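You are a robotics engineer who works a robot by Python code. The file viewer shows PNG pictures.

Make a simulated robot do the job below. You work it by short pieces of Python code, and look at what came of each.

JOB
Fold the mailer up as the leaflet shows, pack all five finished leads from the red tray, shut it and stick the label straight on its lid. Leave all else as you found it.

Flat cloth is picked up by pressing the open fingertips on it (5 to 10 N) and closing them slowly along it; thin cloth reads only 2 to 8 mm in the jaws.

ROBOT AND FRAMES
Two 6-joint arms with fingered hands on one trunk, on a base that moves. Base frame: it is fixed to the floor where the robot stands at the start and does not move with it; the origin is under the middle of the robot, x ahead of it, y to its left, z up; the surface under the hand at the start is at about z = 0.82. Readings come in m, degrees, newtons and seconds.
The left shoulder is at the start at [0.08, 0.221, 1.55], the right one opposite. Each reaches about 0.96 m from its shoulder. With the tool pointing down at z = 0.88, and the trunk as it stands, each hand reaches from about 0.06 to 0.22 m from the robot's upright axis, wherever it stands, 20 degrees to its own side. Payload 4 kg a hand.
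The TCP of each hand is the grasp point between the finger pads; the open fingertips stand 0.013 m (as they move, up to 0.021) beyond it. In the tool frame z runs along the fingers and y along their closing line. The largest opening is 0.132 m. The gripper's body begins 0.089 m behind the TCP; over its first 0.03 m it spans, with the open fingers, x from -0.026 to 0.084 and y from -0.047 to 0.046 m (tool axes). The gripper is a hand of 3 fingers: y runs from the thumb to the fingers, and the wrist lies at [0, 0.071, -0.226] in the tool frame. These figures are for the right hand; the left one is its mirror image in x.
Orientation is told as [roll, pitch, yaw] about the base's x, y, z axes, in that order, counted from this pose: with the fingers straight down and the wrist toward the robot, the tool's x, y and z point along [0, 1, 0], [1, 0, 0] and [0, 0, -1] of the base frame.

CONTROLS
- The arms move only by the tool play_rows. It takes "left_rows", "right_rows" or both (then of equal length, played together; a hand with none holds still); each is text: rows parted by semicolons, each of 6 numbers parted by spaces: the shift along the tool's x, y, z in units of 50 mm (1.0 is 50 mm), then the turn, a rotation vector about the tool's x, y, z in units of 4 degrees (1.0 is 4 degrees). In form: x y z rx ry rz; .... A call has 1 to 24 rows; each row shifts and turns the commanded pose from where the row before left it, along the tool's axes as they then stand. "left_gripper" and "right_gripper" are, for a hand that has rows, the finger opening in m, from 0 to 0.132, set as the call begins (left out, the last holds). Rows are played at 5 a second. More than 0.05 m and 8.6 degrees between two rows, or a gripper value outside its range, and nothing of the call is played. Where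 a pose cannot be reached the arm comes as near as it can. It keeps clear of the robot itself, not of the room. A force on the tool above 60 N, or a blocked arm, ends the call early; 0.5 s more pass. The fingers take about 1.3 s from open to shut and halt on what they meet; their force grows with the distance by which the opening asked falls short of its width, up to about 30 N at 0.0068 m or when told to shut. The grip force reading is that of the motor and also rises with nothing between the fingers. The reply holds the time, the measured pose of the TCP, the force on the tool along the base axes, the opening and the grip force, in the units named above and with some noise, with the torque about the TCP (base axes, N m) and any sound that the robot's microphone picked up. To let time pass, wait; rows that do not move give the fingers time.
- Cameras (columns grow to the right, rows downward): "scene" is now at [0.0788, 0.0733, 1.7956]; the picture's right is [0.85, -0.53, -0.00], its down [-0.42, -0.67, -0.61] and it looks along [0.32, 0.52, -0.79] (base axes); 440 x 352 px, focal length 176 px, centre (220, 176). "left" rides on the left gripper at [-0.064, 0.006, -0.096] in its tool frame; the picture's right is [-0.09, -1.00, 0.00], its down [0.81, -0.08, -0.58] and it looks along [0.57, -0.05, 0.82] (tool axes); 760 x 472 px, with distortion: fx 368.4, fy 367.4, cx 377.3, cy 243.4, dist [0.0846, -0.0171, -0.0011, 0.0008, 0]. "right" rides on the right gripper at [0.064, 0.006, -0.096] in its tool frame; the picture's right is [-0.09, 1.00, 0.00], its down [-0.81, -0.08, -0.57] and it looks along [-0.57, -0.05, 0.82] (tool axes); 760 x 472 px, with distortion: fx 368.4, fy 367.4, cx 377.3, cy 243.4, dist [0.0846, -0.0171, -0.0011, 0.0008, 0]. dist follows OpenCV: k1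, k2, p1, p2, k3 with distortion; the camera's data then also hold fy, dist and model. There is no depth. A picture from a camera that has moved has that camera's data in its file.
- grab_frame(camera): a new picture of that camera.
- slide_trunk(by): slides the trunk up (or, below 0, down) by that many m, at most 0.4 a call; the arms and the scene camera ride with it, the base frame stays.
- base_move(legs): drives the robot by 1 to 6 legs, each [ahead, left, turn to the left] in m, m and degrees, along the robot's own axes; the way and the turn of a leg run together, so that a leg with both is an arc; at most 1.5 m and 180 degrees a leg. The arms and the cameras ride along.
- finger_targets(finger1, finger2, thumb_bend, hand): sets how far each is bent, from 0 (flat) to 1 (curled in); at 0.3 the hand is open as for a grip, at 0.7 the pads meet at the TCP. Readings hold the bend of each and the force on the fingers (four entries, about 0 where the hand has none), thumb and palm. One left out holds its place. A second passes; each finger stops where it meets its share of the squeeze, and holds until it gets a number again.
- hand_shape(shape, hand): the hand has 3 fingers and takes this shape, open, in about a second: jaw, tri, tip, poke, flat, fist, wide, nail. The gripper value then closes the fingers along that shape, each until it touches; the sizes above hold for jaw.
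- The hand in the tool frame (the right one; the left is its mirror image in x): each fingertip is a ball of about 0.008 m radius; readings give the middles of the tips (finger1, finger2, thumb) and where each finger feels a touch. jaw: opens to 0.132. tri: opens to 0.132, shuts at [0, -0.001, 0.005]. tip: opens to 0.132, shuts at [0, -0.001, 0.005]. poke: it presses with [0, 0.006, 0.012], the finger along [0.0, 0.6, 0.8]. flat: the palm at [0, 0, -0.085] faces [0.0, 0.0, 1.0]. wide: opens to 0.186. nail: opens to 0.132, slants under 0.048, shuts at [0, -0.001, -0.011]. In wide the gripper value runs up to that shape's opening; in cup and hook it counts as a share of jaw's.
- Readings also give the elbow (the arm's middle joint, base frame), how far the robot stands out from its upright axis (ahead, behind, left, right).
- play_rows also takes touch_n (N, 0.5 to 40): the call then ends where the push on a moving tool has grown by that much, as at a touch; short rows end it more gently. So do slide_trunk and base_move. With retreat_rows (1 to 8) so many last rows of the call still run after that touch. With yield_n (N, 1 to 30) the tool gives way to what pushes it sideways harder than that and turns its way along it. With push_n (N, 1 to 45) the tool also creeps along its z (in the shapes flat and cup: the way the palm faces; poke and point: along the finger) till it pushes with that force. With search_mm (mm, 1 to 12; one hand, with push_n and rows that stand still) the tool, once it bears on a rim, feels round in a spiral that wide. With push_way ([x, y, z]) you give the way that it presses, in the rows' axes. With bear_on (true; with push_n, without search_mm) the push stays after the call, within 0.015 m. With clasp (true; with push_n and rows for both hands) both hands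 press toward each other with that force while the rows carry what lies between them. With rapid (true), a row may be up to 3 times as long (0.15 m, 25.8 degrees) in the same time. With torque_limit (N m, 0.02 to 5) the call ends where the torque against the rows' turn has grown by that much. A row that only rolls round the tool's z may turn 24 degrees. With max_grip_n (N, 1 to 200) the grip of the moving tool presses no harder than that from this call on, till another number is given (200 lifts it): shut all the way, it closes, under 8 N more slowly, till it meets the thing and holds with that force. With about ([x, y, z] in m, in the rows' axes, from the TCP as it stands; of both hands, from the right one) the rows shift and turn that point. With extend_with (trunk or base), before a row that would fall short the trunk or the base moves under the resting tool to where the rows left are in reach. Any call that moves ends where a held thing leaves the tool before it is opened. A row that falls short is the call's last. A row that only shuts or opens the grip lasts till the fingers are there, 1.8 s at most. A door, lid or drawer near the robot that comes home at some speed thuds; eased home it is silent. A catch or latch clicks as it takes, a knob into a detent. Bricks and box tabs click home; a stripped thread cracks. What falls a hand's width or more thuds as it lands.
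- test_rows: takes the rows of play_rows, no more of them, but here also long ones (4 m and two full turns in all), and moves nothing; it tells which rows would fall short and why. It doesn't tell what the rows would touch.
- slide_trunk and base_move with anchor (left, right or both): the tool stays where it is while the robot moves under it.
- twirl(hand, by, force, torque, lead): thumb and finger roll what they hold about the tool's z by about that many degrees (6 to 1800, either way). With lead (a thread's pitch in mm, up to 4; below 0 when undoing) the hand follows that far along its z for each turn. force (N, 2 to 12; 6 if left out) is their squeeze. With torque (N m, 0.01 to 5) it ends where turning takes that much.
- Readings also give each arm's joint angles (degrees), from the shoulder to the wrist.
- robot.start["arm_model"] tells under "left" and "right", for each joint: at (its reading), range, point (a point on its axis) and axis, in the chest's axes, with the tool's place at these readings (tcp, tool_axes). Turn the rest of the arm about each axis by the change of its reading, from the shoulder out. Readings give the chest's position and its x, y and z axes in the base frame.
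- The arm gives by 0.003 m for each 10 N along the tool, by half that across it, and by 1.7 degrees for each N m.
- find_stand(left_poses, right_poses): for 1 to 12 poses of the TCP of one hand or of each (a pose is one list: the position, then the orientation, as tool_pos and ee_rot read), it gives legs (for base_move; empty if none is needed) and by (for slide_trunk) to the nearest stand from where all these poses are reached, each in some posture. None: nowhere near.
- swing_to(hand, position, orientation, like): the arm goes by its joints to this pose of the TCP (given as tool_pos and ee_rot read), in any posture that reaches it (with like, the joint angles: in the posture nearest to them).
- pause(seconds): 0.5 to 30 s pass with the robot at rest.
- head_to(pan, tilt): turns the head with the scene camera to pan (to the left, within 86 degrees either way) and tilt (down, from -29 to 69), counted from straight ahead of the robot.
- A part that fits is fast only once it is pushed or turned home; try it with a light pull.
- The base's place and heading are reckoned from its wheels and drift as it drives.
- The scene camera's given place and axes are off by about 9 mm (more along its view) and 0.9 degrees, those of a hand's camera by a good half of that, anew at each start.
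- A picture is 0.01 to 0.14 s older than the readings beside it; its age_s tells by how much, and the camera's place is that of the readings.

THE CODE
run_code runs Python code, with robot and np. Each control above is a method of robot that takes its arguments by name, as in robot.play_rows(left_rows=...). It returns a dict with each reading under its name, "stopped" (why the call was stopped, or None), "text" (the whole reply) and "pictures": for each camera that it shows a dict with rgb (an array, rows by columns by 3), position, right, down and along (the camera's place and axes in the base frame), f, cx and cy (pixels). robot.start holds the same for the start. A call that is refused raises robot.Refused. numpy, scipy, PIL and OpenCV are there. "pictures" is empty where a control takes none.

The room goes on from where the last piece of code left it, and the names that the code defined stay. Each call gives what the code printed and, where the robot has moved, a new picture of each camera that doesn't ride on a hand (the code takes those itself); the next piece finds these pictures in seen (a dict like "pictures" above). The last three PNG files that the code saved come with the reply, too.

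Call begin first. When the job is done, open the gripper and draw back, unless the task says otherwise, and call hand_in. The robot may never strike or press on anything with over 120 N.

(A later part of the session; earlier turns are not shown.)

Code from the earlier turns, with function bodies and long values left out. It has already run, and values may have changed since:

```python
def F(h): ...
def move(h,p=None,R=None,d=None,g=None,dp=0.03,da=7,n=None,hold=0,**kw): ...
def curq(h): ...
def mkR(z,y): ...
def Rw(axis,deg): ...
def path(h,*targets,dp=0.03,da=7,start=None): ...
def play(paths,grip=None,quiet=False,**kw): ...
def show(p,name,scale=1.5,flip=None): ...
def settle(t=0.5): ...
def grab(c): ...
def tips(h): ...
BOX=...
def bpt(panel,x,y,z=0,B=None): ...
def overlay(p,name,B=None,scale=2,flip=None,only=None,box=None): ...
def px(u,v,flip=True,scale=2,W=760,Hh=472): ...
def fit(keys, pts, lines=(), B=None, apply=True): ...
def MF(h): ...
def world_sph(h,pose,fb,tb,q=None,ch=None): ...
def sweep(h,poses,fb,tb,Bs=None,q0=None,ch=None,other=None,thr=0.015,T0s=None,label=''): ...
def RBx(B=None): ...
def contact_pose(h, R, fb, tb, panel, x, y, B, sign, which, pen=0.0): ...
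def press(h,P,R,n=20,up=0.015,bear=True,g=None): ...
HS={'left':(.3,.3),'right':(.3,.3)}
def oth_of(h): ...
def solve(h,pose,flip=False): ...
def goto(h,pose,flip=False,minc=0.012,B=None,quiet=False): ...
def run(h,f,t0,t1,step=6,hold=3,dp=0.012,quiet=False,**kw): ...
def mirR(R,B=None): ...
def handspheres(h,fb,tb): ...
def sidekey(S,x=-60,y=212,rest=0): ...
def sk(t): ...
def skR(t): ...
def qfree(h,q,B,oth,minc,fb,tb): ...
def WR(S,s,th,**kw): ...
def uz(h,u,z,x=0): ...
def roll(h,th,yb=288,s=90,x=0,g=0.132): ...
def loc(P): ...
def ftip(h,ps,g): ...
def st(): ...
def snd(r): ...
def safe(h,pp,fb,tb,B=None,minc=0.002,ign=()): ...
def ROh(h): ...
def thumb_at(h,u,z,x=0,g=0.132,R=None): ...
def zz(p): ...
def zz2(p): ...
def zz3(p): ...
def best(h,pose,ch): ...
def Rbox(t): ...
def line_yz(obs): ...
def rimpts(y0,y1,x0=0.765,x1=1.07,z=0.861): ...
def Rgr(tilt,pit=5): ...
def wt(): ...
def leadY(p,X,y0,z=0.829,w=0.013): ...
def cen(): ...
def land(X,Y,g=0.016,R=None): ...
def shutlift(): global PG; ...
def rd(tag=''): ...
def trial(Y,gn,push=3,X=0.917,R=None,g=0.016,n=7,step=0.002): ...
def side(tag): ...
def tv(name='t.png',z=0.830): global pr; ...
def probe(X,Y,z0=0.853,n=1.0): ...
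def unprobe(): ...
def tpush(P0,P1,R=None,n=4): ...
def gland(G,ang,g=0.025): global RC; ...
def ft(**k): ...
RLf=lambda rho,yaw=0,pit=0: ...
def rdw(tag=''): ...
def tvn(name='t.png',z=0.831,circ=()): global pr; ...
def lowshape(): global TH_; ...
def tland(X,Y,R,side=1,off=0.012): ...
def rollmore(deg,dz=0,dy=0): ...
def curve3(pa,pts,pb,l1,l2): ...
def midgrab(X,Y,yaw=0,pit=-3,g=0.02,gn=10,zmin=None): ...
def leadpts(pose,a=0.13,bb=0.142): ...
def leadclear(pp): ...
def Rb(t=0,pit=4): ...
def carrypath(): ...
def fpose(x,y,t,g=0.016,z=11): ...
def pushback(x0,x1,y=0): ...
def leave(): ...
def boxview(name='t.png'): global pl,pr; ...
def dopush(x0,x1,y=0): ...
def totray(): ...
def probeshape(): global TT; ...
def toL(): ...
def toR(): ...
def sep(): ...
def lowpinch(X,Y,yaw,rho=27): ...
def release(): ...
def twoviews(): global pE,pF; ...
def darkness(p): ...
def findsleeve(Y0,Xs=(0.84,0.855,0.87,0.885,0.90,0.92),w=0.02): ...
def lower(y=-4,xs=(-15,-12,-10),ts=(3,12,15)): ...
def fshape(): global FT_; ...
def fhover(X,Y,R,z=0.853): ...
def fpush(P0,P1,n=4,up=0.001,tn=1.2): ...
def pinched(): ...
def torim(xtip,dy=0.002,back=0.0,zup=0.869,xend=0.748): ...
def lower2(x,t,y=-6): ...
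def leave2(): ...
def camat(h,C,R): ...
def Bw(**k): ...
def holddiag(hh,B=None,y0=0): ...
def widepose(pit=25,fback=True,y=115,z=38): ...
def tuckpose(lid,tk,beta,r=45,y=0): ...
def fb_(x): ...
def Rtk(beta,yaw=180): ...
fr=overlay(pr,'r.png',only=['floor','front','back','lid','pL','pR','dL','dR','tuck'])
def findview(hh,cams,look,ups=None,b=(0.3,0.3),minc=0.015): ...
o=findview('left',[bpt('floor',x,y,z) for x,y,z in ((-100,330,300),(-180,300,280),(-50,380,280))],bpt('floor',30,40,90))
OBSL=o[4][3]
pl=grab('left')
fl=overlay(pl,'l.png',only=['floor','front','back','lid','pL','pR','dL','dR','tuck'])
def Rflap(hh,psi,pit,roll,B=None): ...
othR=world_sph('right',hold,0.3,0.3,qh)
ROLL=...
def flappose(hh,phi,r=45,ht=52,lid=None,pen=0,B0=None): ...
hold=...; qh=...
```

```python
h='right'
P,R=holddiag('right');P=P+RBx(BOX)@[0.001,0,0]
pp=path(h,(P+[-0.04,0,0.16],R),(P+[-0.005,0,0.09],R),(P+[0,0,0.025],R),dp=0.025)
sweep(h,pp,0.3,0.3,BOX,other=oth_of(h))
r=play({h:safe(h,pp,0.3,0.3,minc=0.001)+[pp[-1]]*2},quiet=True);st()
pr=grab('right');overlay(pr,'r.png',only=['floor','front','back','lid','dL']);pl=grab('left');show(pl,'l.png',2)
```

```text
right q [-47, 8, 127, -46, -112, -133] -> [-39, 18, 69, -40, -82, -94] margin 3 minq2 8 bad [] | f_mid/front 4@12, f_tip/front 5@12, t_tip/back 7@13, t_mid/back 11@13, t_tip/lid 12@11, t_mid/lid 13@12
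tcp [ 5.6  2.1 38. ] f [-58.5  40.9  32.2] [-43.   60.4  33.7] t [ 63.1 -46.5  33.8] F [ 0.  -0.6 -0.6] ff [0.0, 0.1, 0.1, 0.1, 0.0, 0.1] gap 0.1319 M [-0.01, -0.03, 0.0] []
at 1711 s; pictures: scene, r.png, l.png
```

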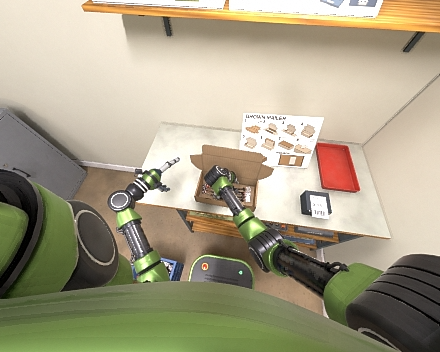

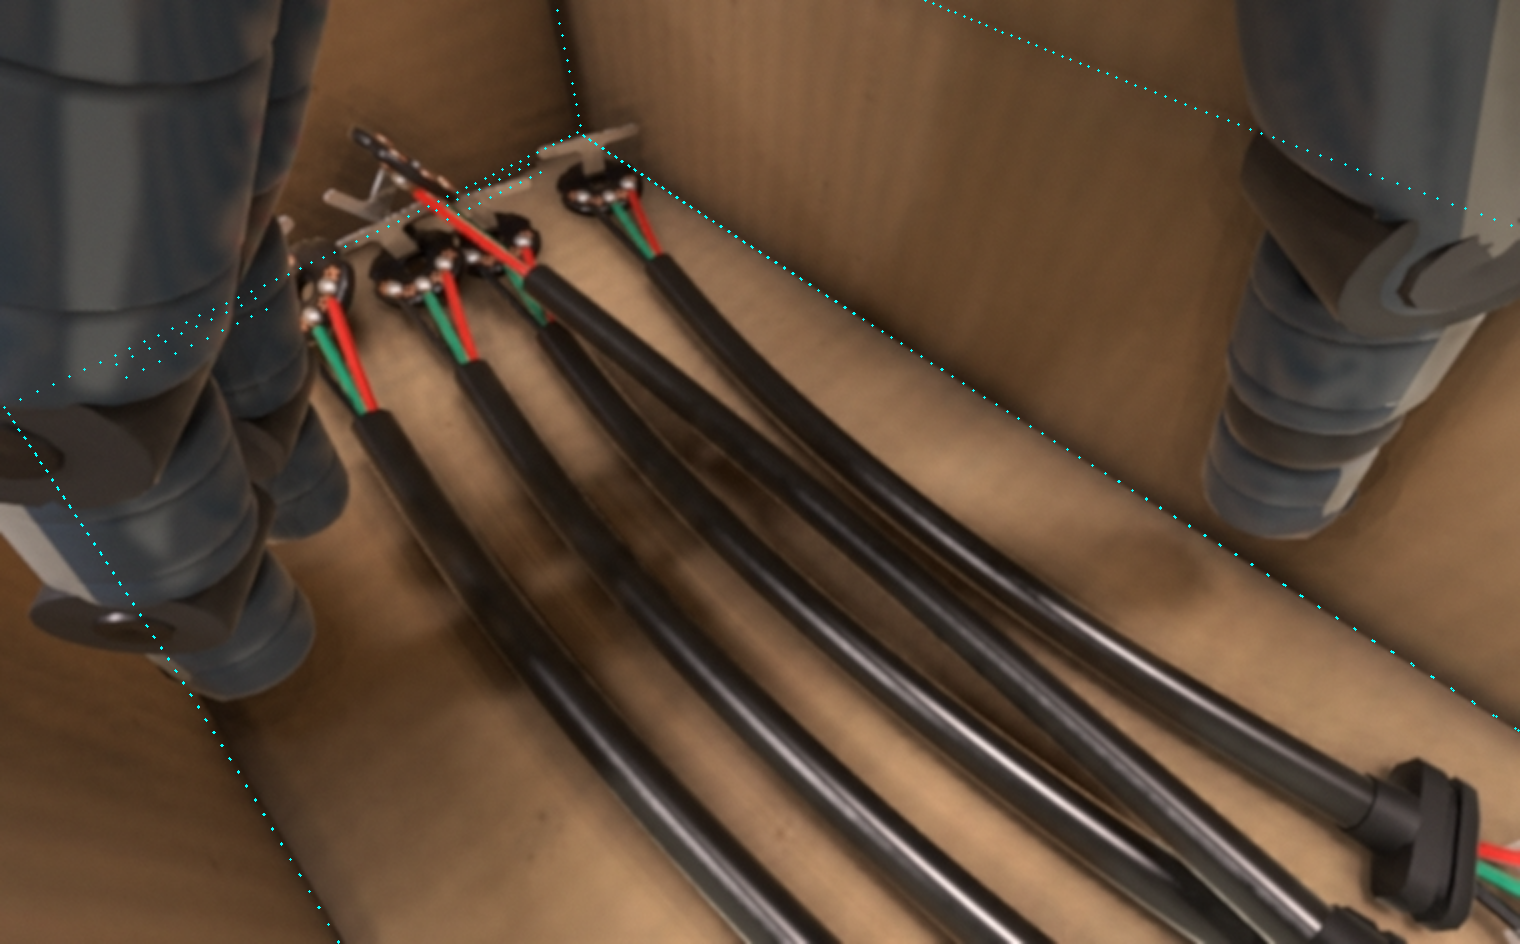

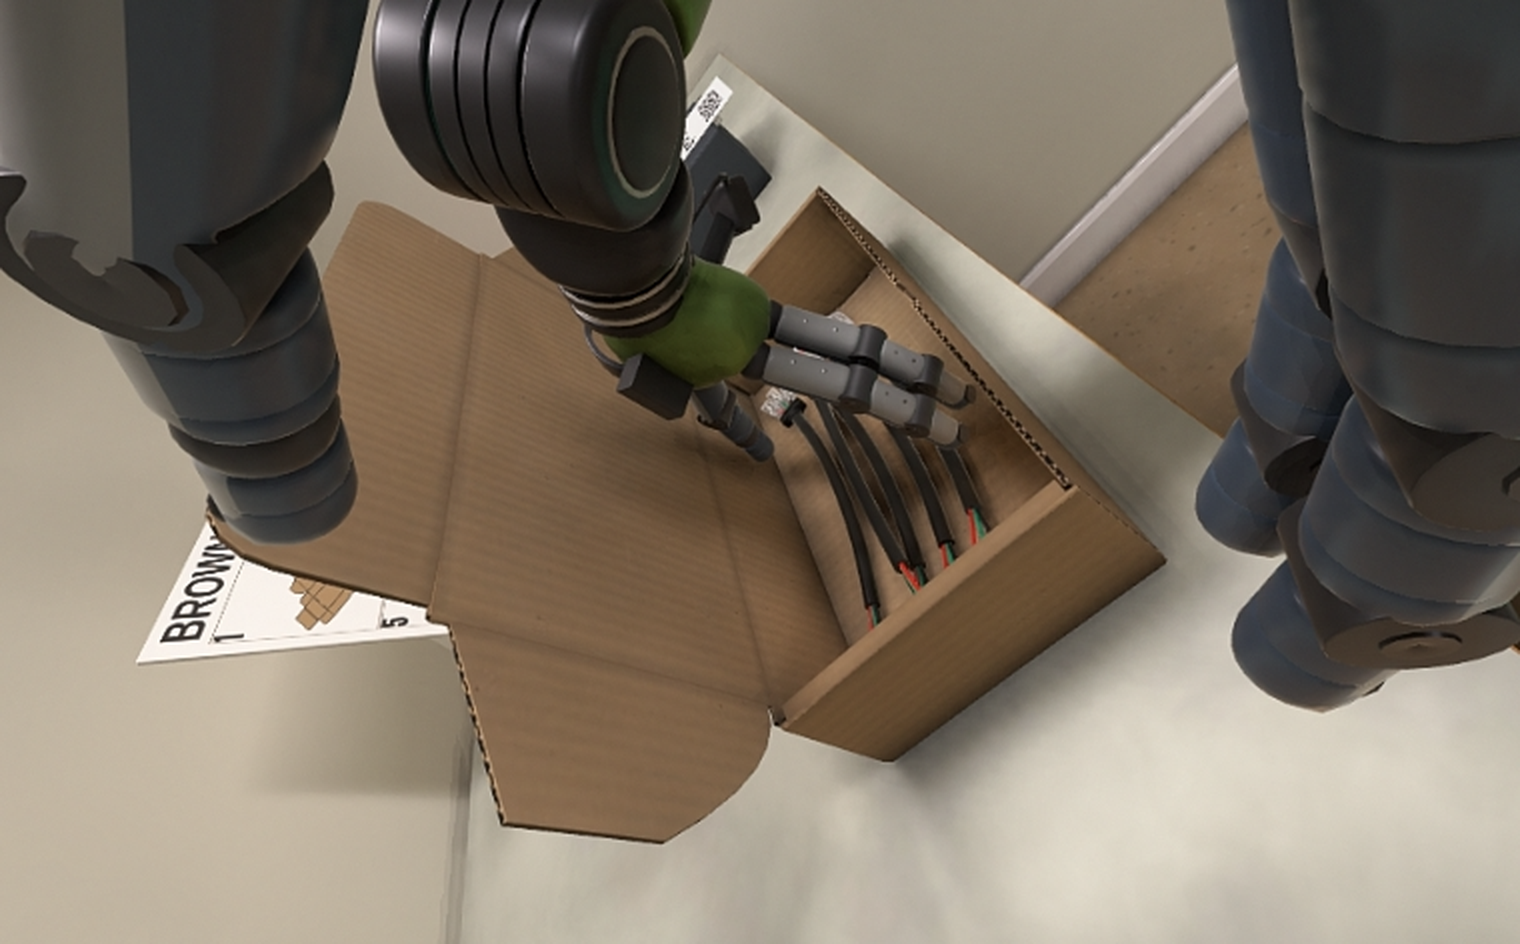

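```python
h='left'
r=move(h,g=0.0,hold=7,quiet=True,max_grip_n=20);HS['left']=(0.7,0.7);print(tips(h))
ps=flappose('left',-22);pre=(ps[0]+RBx(BOX)@[0,0.07,0.02],ps[1])
goto(h,pre,quiet=True)
r=play({h:safe(h,path(h,ps,dp=0.02),0.7,0.7,minc=0.005)},quiet=True);st()
h='right';P,R=holddiag('right');P=P+RBx(BOX)@[0.0005,0,0]
r=press('right',P,R,n=20,up=0.012);st()
pl=grab('left');overlay(pl,'l.png',only=['back','lid','dL','pL','tuck'])
```

```text
[[-0.0116  0.0032  0.0039]
 [ 0.0126  0.0028  0.0038]
 [-0.0001 -0.0005  0.0017]]
left n 38 min [0.6125 0.645  0.9465] max [0.8406 0.7464 1.0447]
tcp [115.  192.3 117.8] f [104.  186.4 120.1] [127.7 188.6 115.2] t [114.7 191.3 116.4] F [0.5 0.5 0.2] ff [0.1, 0.0, 0.1, 0.0, 0.0, 0.0] gap 0.0 M [0.01, -0.02, 0.01] []
!! stopped in row 5 (right hand): the force on the tool changed by as much as was asked; the commanded pose now lies on the row's line, as far along as the tool got
right p [0.6542 0.386  0.8335] rpy [ -0.2  -0.4 136.4] F [-1.5 -2.5 19.5] gap 0.1314 gf 0.2 ff [7.5, 4.4, 0.0, 0.1, 7.6, 0.0] q [-38.7, 18.4, 0.0, 63.2, -40.3, -78.0, -90.8]
tcp [ 5.4  1.1 10.2] f [-59.4  41.5   5.8] [-43.   59.8   6.7] t [ 63.4 -49.3   5.9] F [-1.5 -2.5 19.5] ff [7.5, 4.4, 0.0, 0.1, 7.6, 0.0] gap 0.1314 M [0.05, 0.32, 0.17] []
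at 1733 s; pictures: scene, l.png
```

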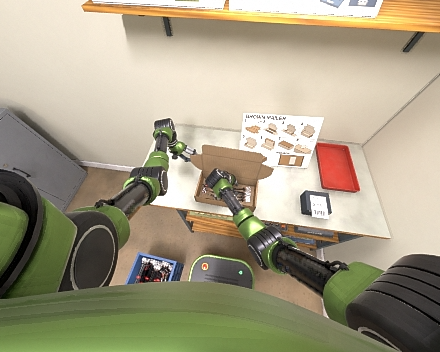

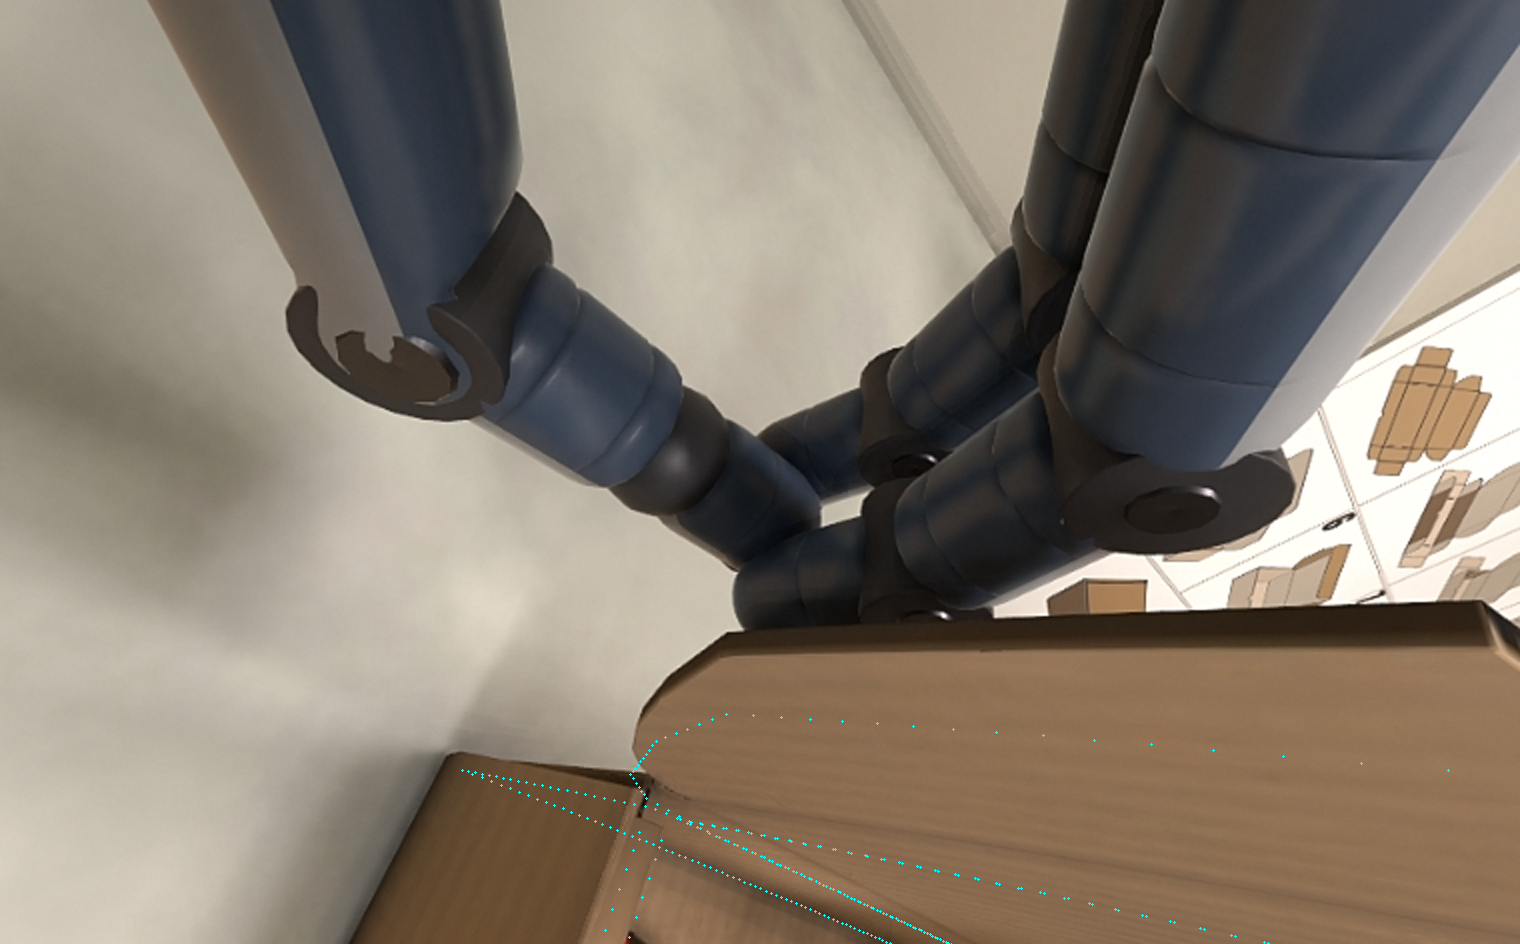

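```python
h='left'
fL=lambda a: flappose('left',a)
r=run(h,fL,-22,45,step=5,hold=3,touch_n=9,quiet=True);st();print(F('right'),MF('left'))
pl=grab('left');overlay(pl,'l.png',Bw(dL=45),only=['back','lid','dL','pL','tuck']);pr=grab('right');show(pr,'r.png',1)
```

```text
mean [ 2.24  2.29 -0.2 ] [-2.04 -2.65 19.97]
tcp [ 66.  194.6 122.7] f [ 54.4 187.9 124.2] [ 78.9 190.6 121.7] t [ 66.  193.9 119.7] F [2.3 2.8 0.7] ff [0.1, 0.1, 0.1, 0.1, 0.0, 0.0] gap 0.0 M [0.02, -0.04, -0.04] []
[-1.8384 -2.8036 19.7   ] [ 2.24  2.29 -0.2 ]
at 1739 s; pictures: scene, l.png, r.png
```

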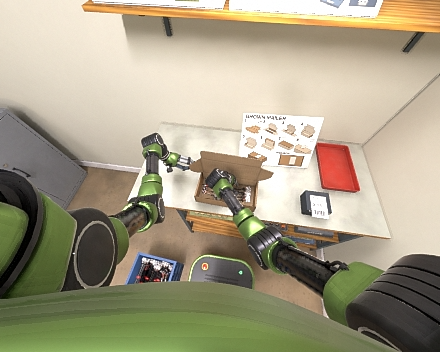

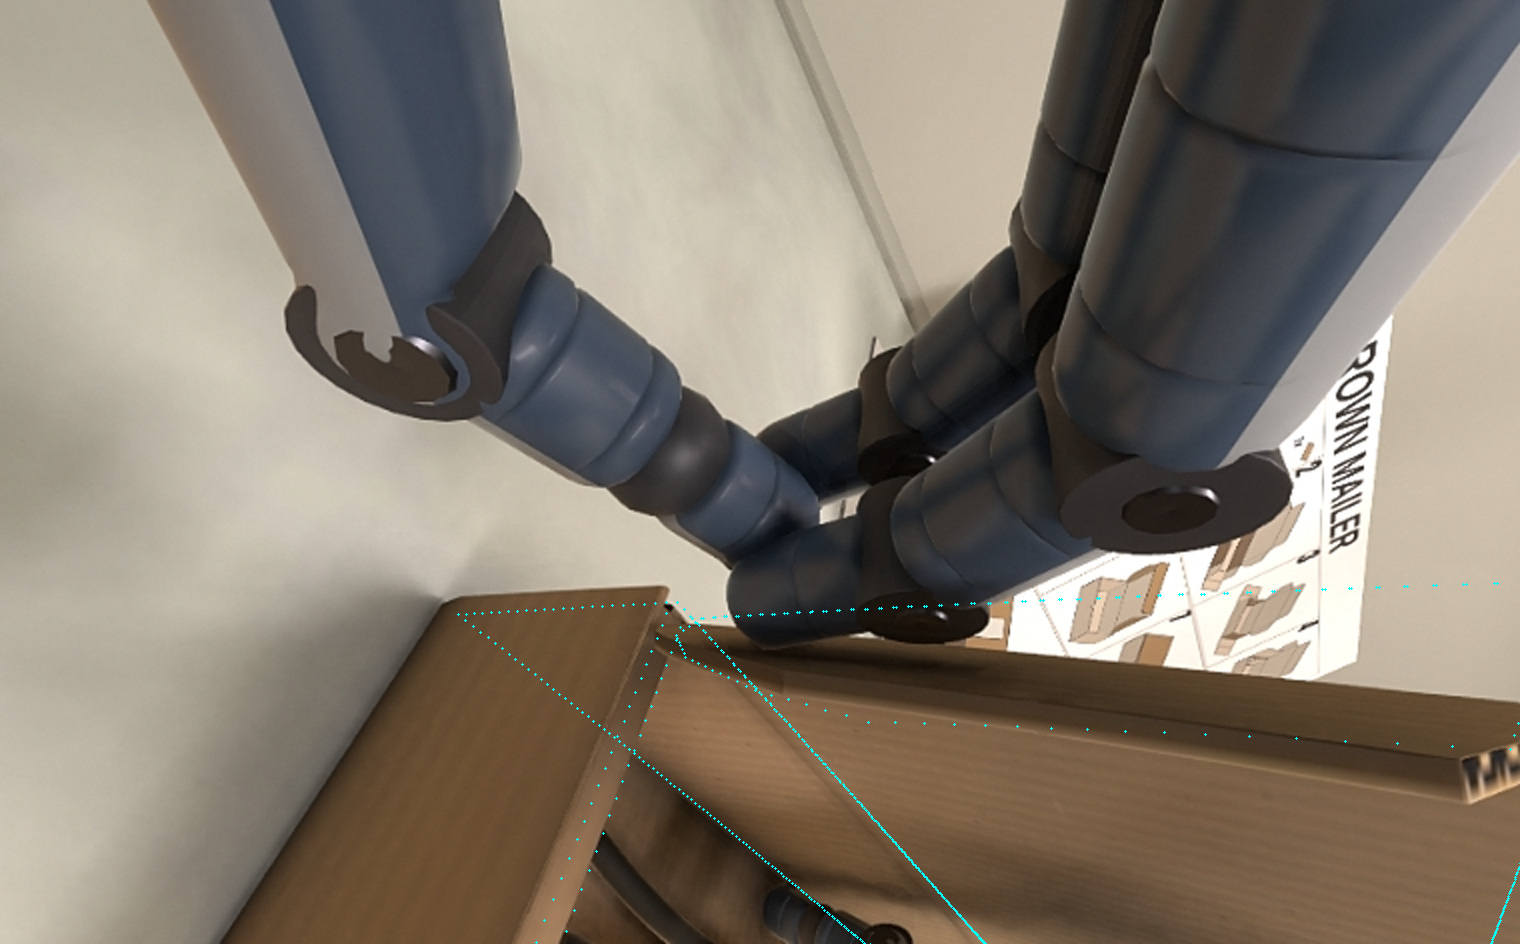

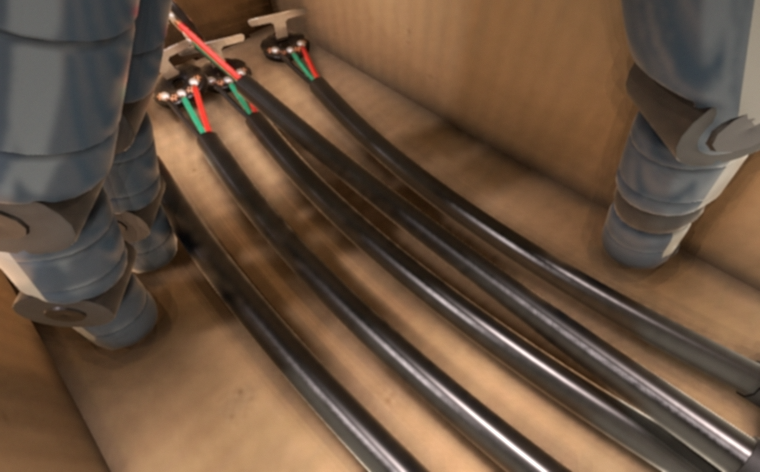

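```python
BOX['x']+=0.002
r=run(h,fL,45,95,step=5,hold=3,touch_n=9,quiet=True);st()
pl=grab('left');overlay(pl,'l.png',Bw(dL=95),only=['back','lid','dL','pL','tuck'])
```

```text
mean [0.56 2.66 0.16] [-1.56 -2.08 20.06]
tcp [ 43.1 161.7 120.1] f [ 32.4 153.5 120.8] [ 56.5 159.7 121.2] t [ 43.6 160.8 117.2] F [0.2 3.2 0.2] ff [0.1, 0.0, 0.1, 0.0, 0.0, 0.1] gap 0.0 M [0.02, 0.04, -0.03] []
at 1745 s; pictures: scene, l.png
```

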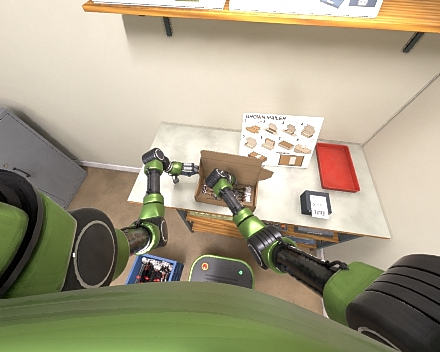

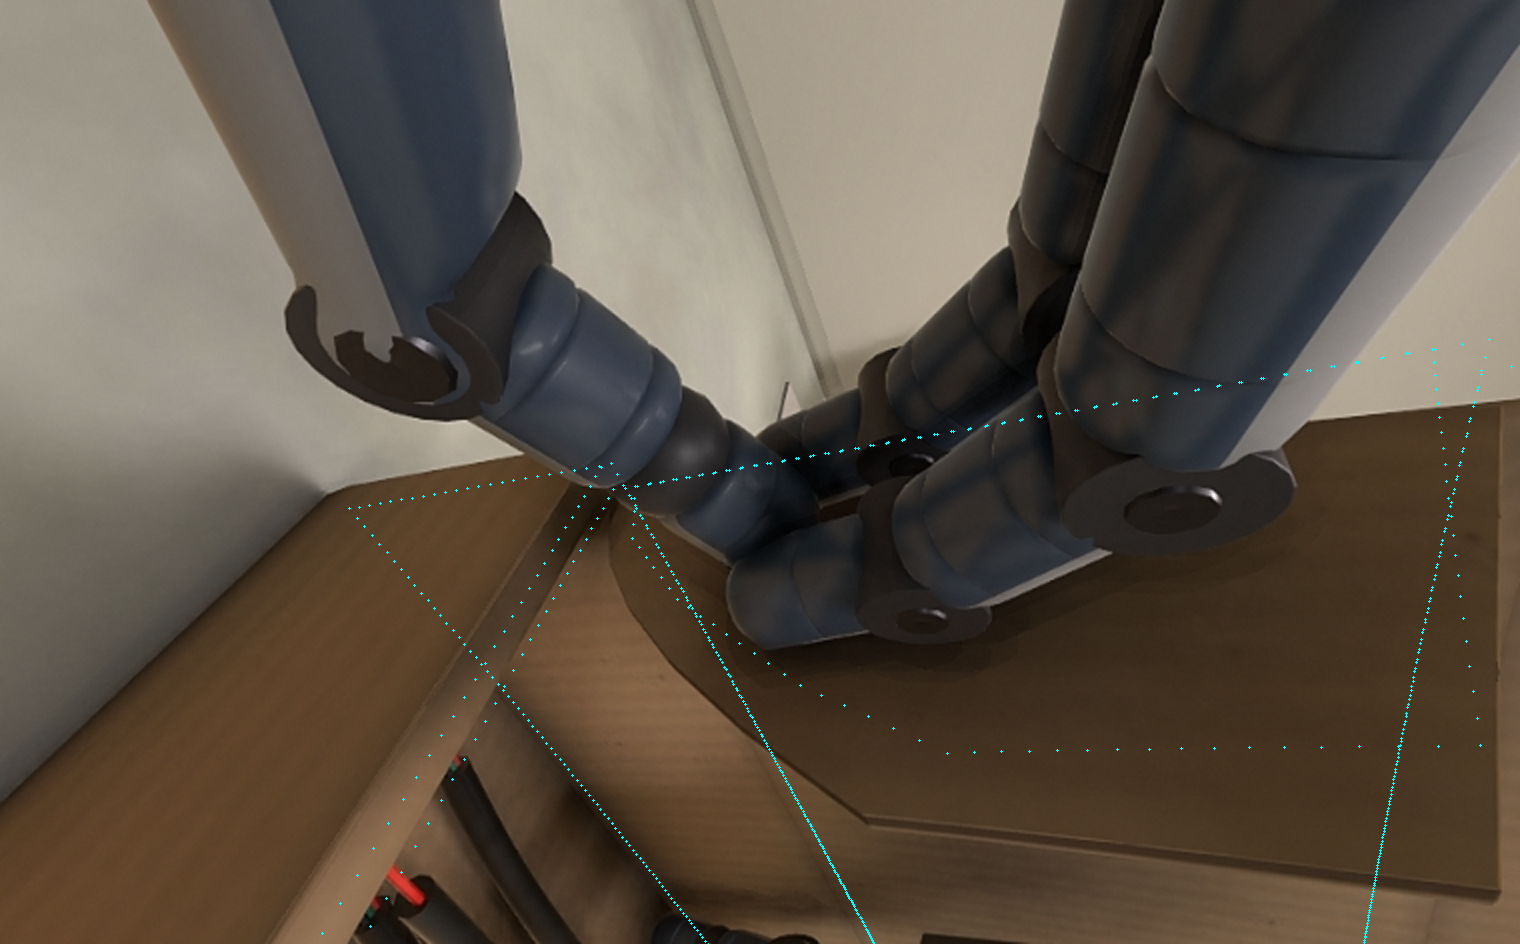

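```python
fl=show(pl,'l.png',0.3)
P_=lambda u,v: px(u,v,flip=fl)
o=fit(['x','y','z','lid','dL'],[(pl,'dL',216,210,P_(868,822)),(pl,'dL',269,210,P_(1497,893)),(pl,'floor',78,158,P_(326,495)),(pl,'dL',156,163,P_(610,560))],[(pl,'lid',(150,147),(298,147),P_(1400,416)),(pl,'lid',(150,147),(298,147),P_(1500,407)),(pl,'sL',(-76,231),(76,231),P_(200,944-0) if 0 else P_(275,940))],B=Bw(dL=95),apply=False)
overlay(pl,'l.png',Bw(**o),only=['back','lid','dL','pL','tuck','floor'])
```

```text
{'x': 0.6459, 'y': 0.3885, 'z': 0.8226, 'lid': 4.8089, 'dL': 91.8327} res [-1.4  2.   0.3 -0.7  4.3 -0.7  3.3  7.3 -0.1  0.  -5.8]
at 1745 s; pictures: l.png
```

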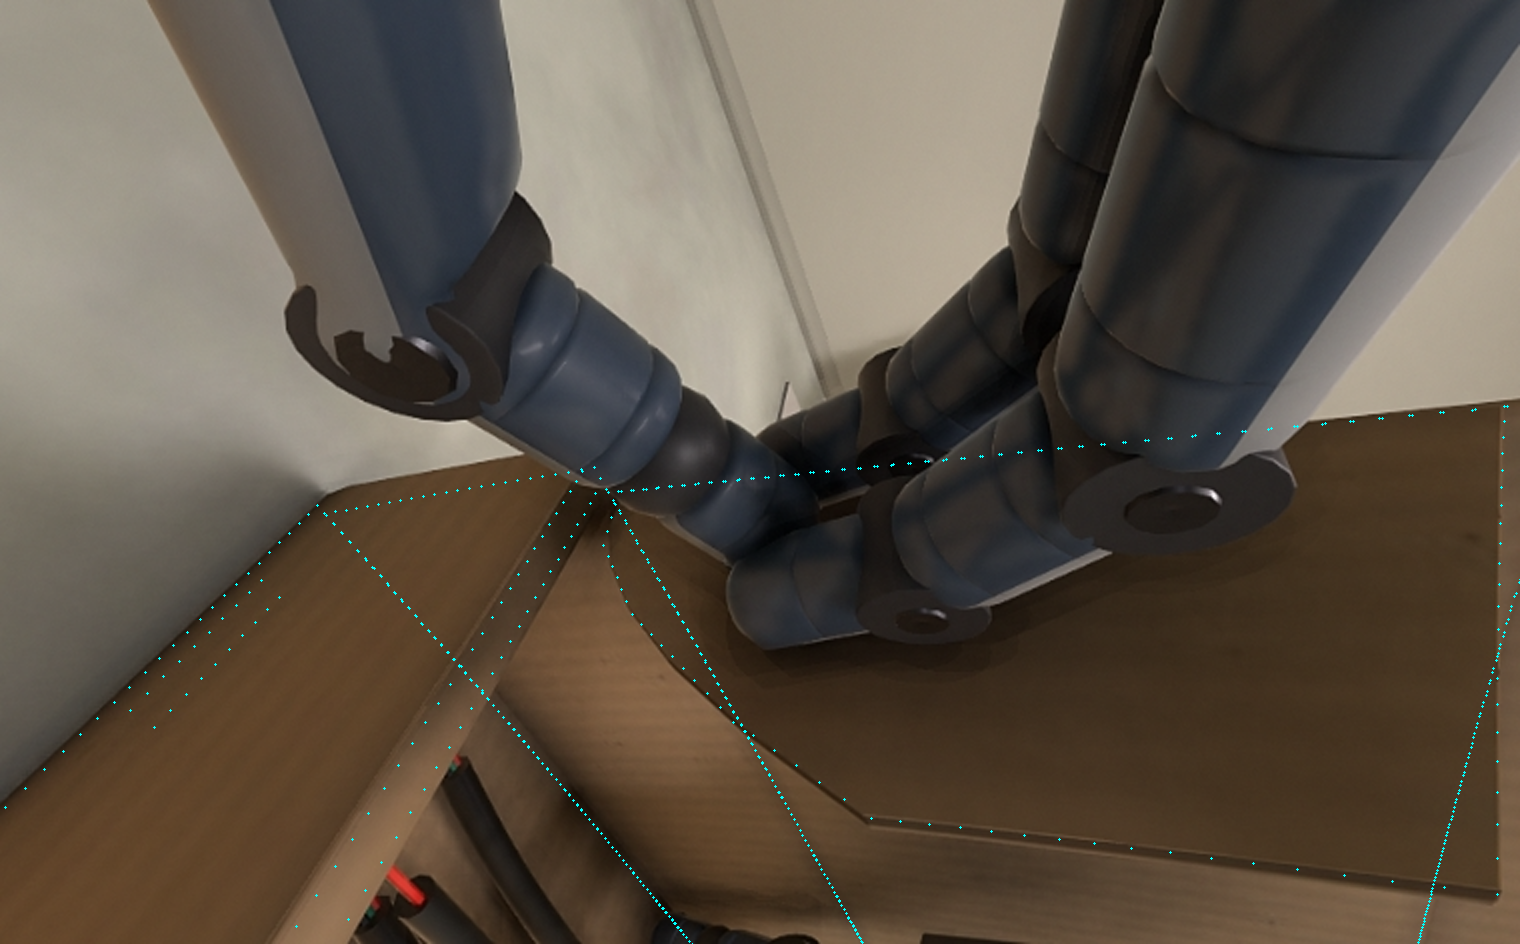

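```python
r=run(h,fL,95,121,step=5,hold=12,touch_n=9,quiet=True);st()
pl1=grab('left');show(pl1,'l0.png',2)
r=run(h,fL,121,60,step=8,hold=3,quiet=True);st()
pl=grab('left');overlay(pl,'l.png',Bw(dL=90),only=['back','lid','dL','pL','tuck'])
```

```text
mean [-0.55  3.09  0.44] [-1.94 -1.52 20.64]
tcp [ 23.4 132.9 122.2] f [ 13.7 123.7 122.9] [ 35.3 134.1 121.6] t [ 23.6 131.8 120.5] F [-1.2  2.4  0.5] ff [0.0, 0.0, 0.1, 0.0, 0.1, 0.0] gap 0.0 M [0.02, -0.01, 0.04] []
mean [0.18 0.07 0.02] [-2.06 -2.24 20.82]
tcp [ 57.8 185.9 119.6] f [ 46.4 180.1 120.6] [ 70.5 184.1 118.6] t [ 57.6 184.7 117.9] F [ 0.7 -0.6  0.9] ff [0.0, 0.0, 0.1, 0.0, 0.1, 0.1] gap 0.0 M [0.01, 0.02, 0.0] []
at 1756 s; pictures: scene, l0.png, l.png
```

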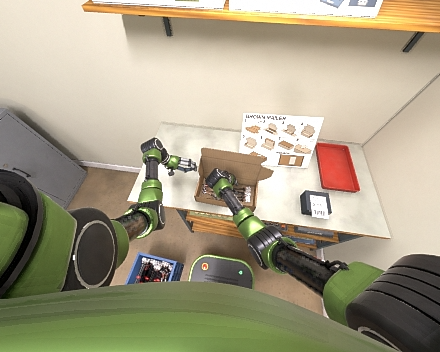

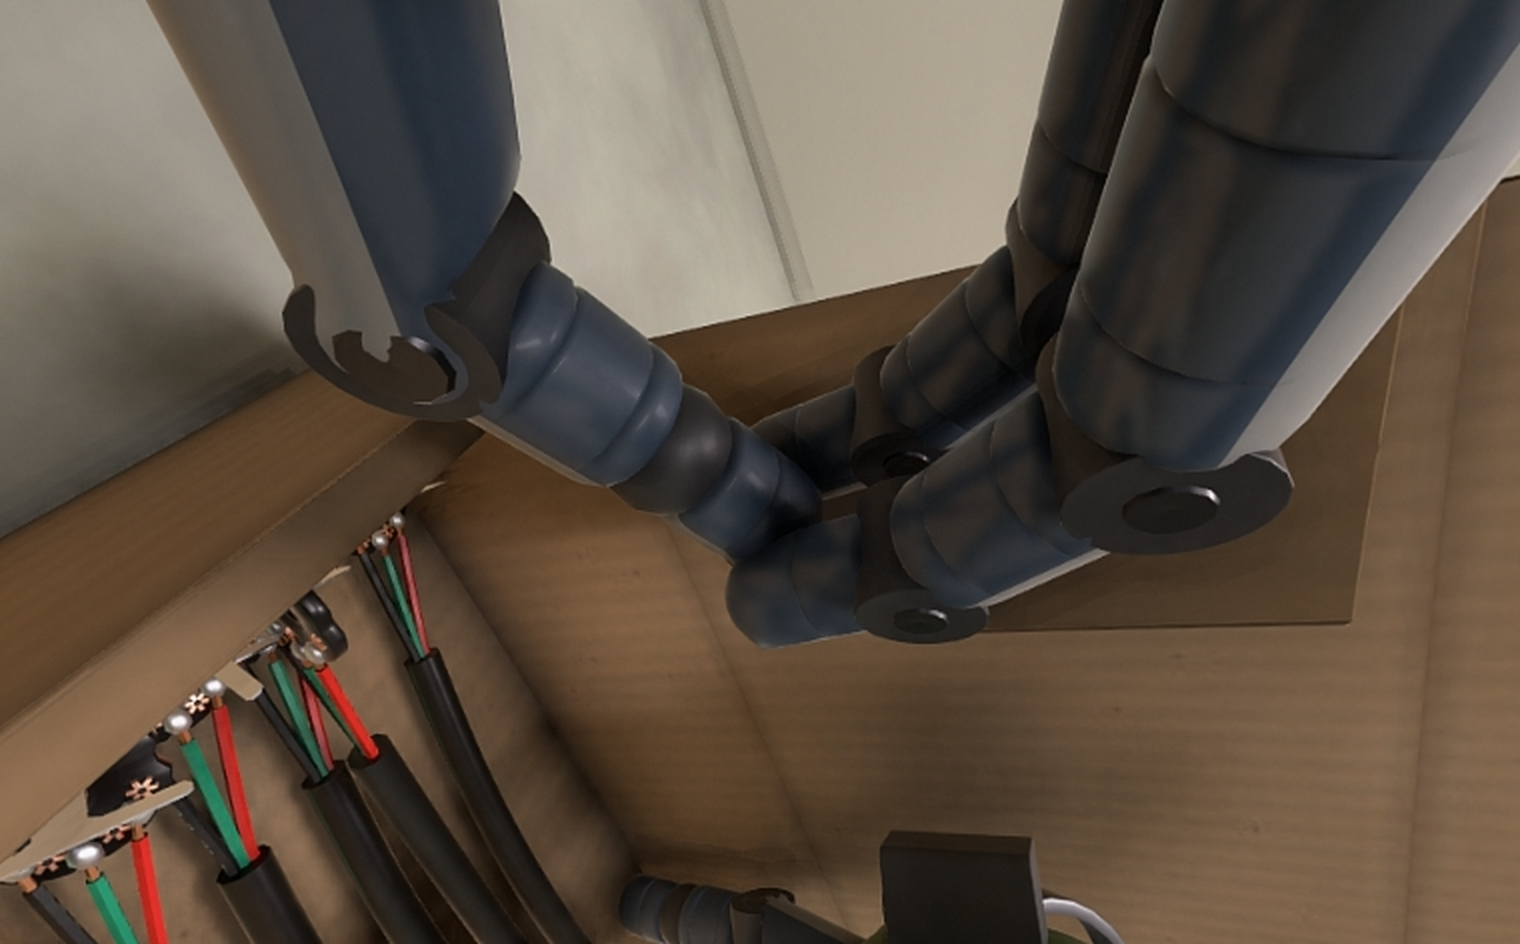

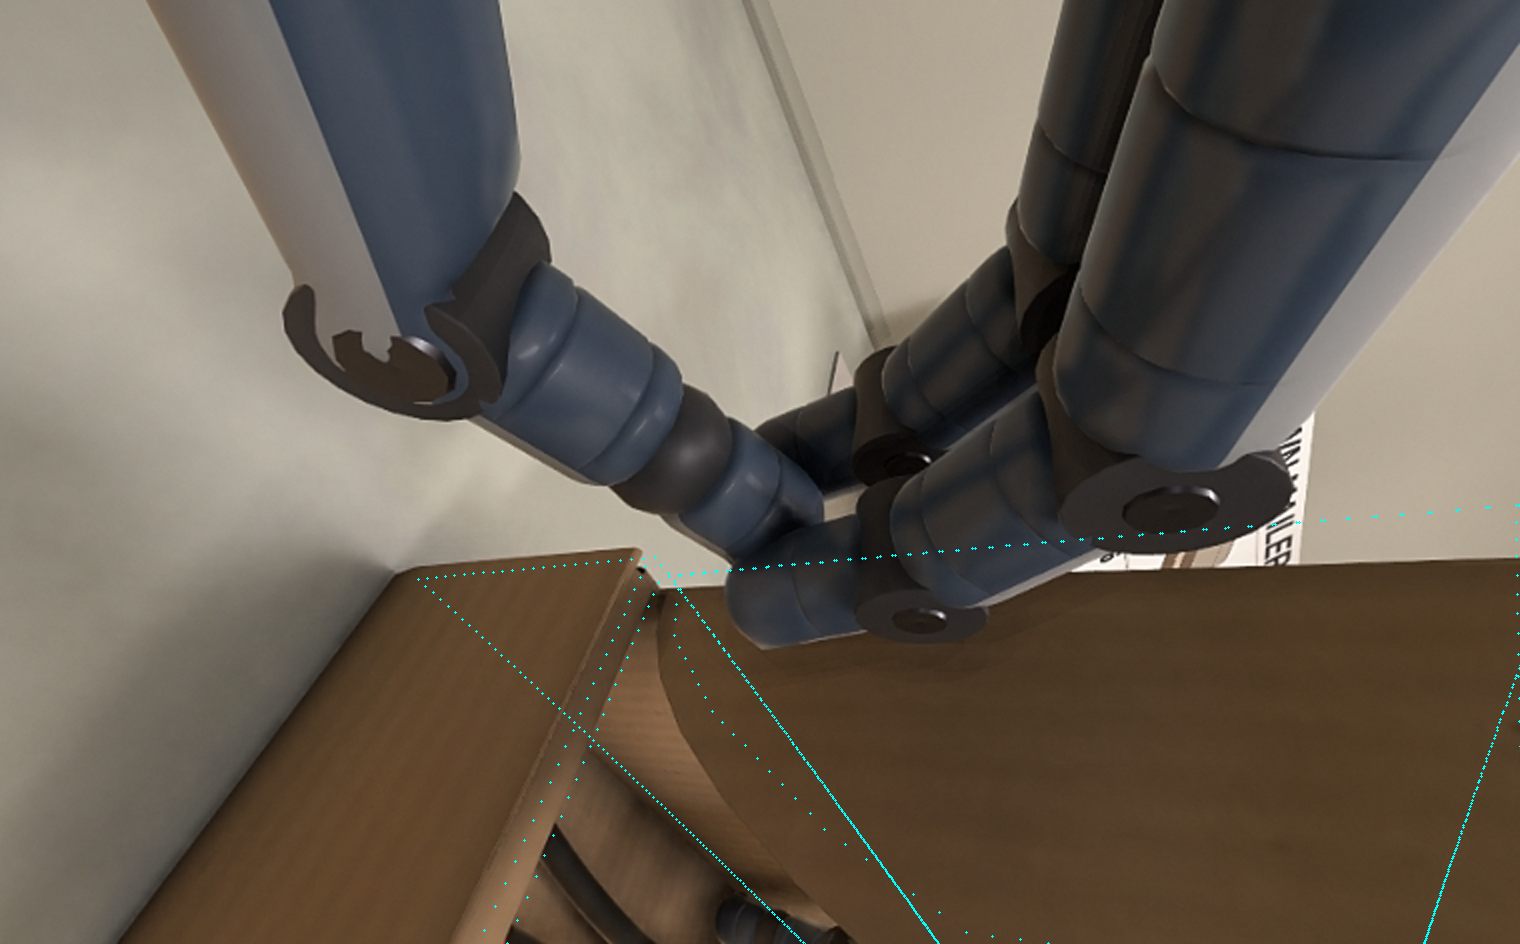

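```python
BOX.update(dL=84,lid=4,x=0.649)
ps=flappose('left',60);pre=(ps[0]+RBx(BOX)@[0,0.06,0.03],ps[1])
r=play({h:path(h,pre,dp=0.025)},quiet=True)
r=move(h,g=0.1,hold=3,quiet=True);HS['left']=(0.4,0.4)
o=findview('left',[bpt('floor',x,y,z) for x,y,z in ((-60,165,360),(-100,165,330),(0,165,420),(-40,175,400))],bpt('floor',45,150,130),ups=range(0,360,20),b=(0.4,0.4))
print(curq(h))
for x in o[:14]: print(round(x[0]),x[1],x[2],x[4].round(0),loc(x[3][0]))
```

```text
[  26.2   22.7   68.7   22.9 -102.3 -102.9]
16 160 [-0.0, 165.0, 420.0] [ 10.  -3. 131.  49. -93.  77.] [ 20.2 159.2 306.4]
15 160 [-40.0, 175.0, 400.0] [ 14. -14. 132.  54. -82.  65.] [ -3.  165.1 291. ]
13 40 [-40.0, 175.0, 400.0] [ -20.   11.  116.  -49.  -98. -159.] [ -6.8 166.9 289.6]
13 180 [-40.0, 175.0, 400.0] [  20.   -7.  127.   61. -102.   51.] [ -3.1 164.2 291.1]
13 140 [-0.0, 165.0, 420.0] [  2.  -7. 134.  33. -79.  96.] [ 20.1 160.1 306.3]
12 140 [-40.0, 175.0, 400.0] [  4. -18. 135.  39. -63.  87.] [ -3.2 165.9 290.9]
11 120 [-40.0, 175.0, 400.0] [ -7. -17. 136.  12. -53. 120.] [ -3.7 166.7 290.6]
6 40 [-0.0, 165.0, 420.0] [ -20.   18.  108.  -49. -102. -166.] [ 16.3 161.3 305.7]
5 180 [-0.0, 165.0, 420.0] [  15.    3.  125.   59. -110.   63.] [ 20.1 158.3 306.4]
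2 20 [-0.0, 165.0, 420.0] [ -17.   25.  100.  -53. -113. -154.] [ 15.7 160.7 305.6]
2 60 [-40.0, 175.0, 400.0] [ -22.    3.  123.  -44.  -84. -170.] [ -6.  167.3 289.8]
at 1761 s; pictures: scene
```

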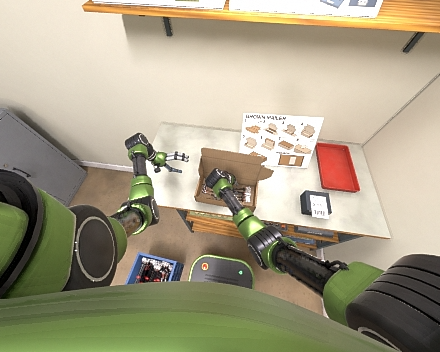

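```python
TOPL=o[2][3]
goto('left',TOPL,quiet=True);r=move(h,g=0.132,hold=3,quiet=True);HS['left']=(0.3,0.3)
pl=grab('left');fl=overlay(pl,'l.png',only=['back','lid','dL','pL','tuck','front']);show(pl,'l0.png',2);print(fl,F('right'))
```

```text
left n 14 min [0.6103 0.6231 0.9639] max [0.703  0.6619 1.1405]
left n 4 min [0.6254 0.5538 1.1112] max [0.6546 0.638  1.1347]
True [-0.7269 -1.4566 21.3   ]
at 1769 s; pictures: scene, l.png, l0.png
```

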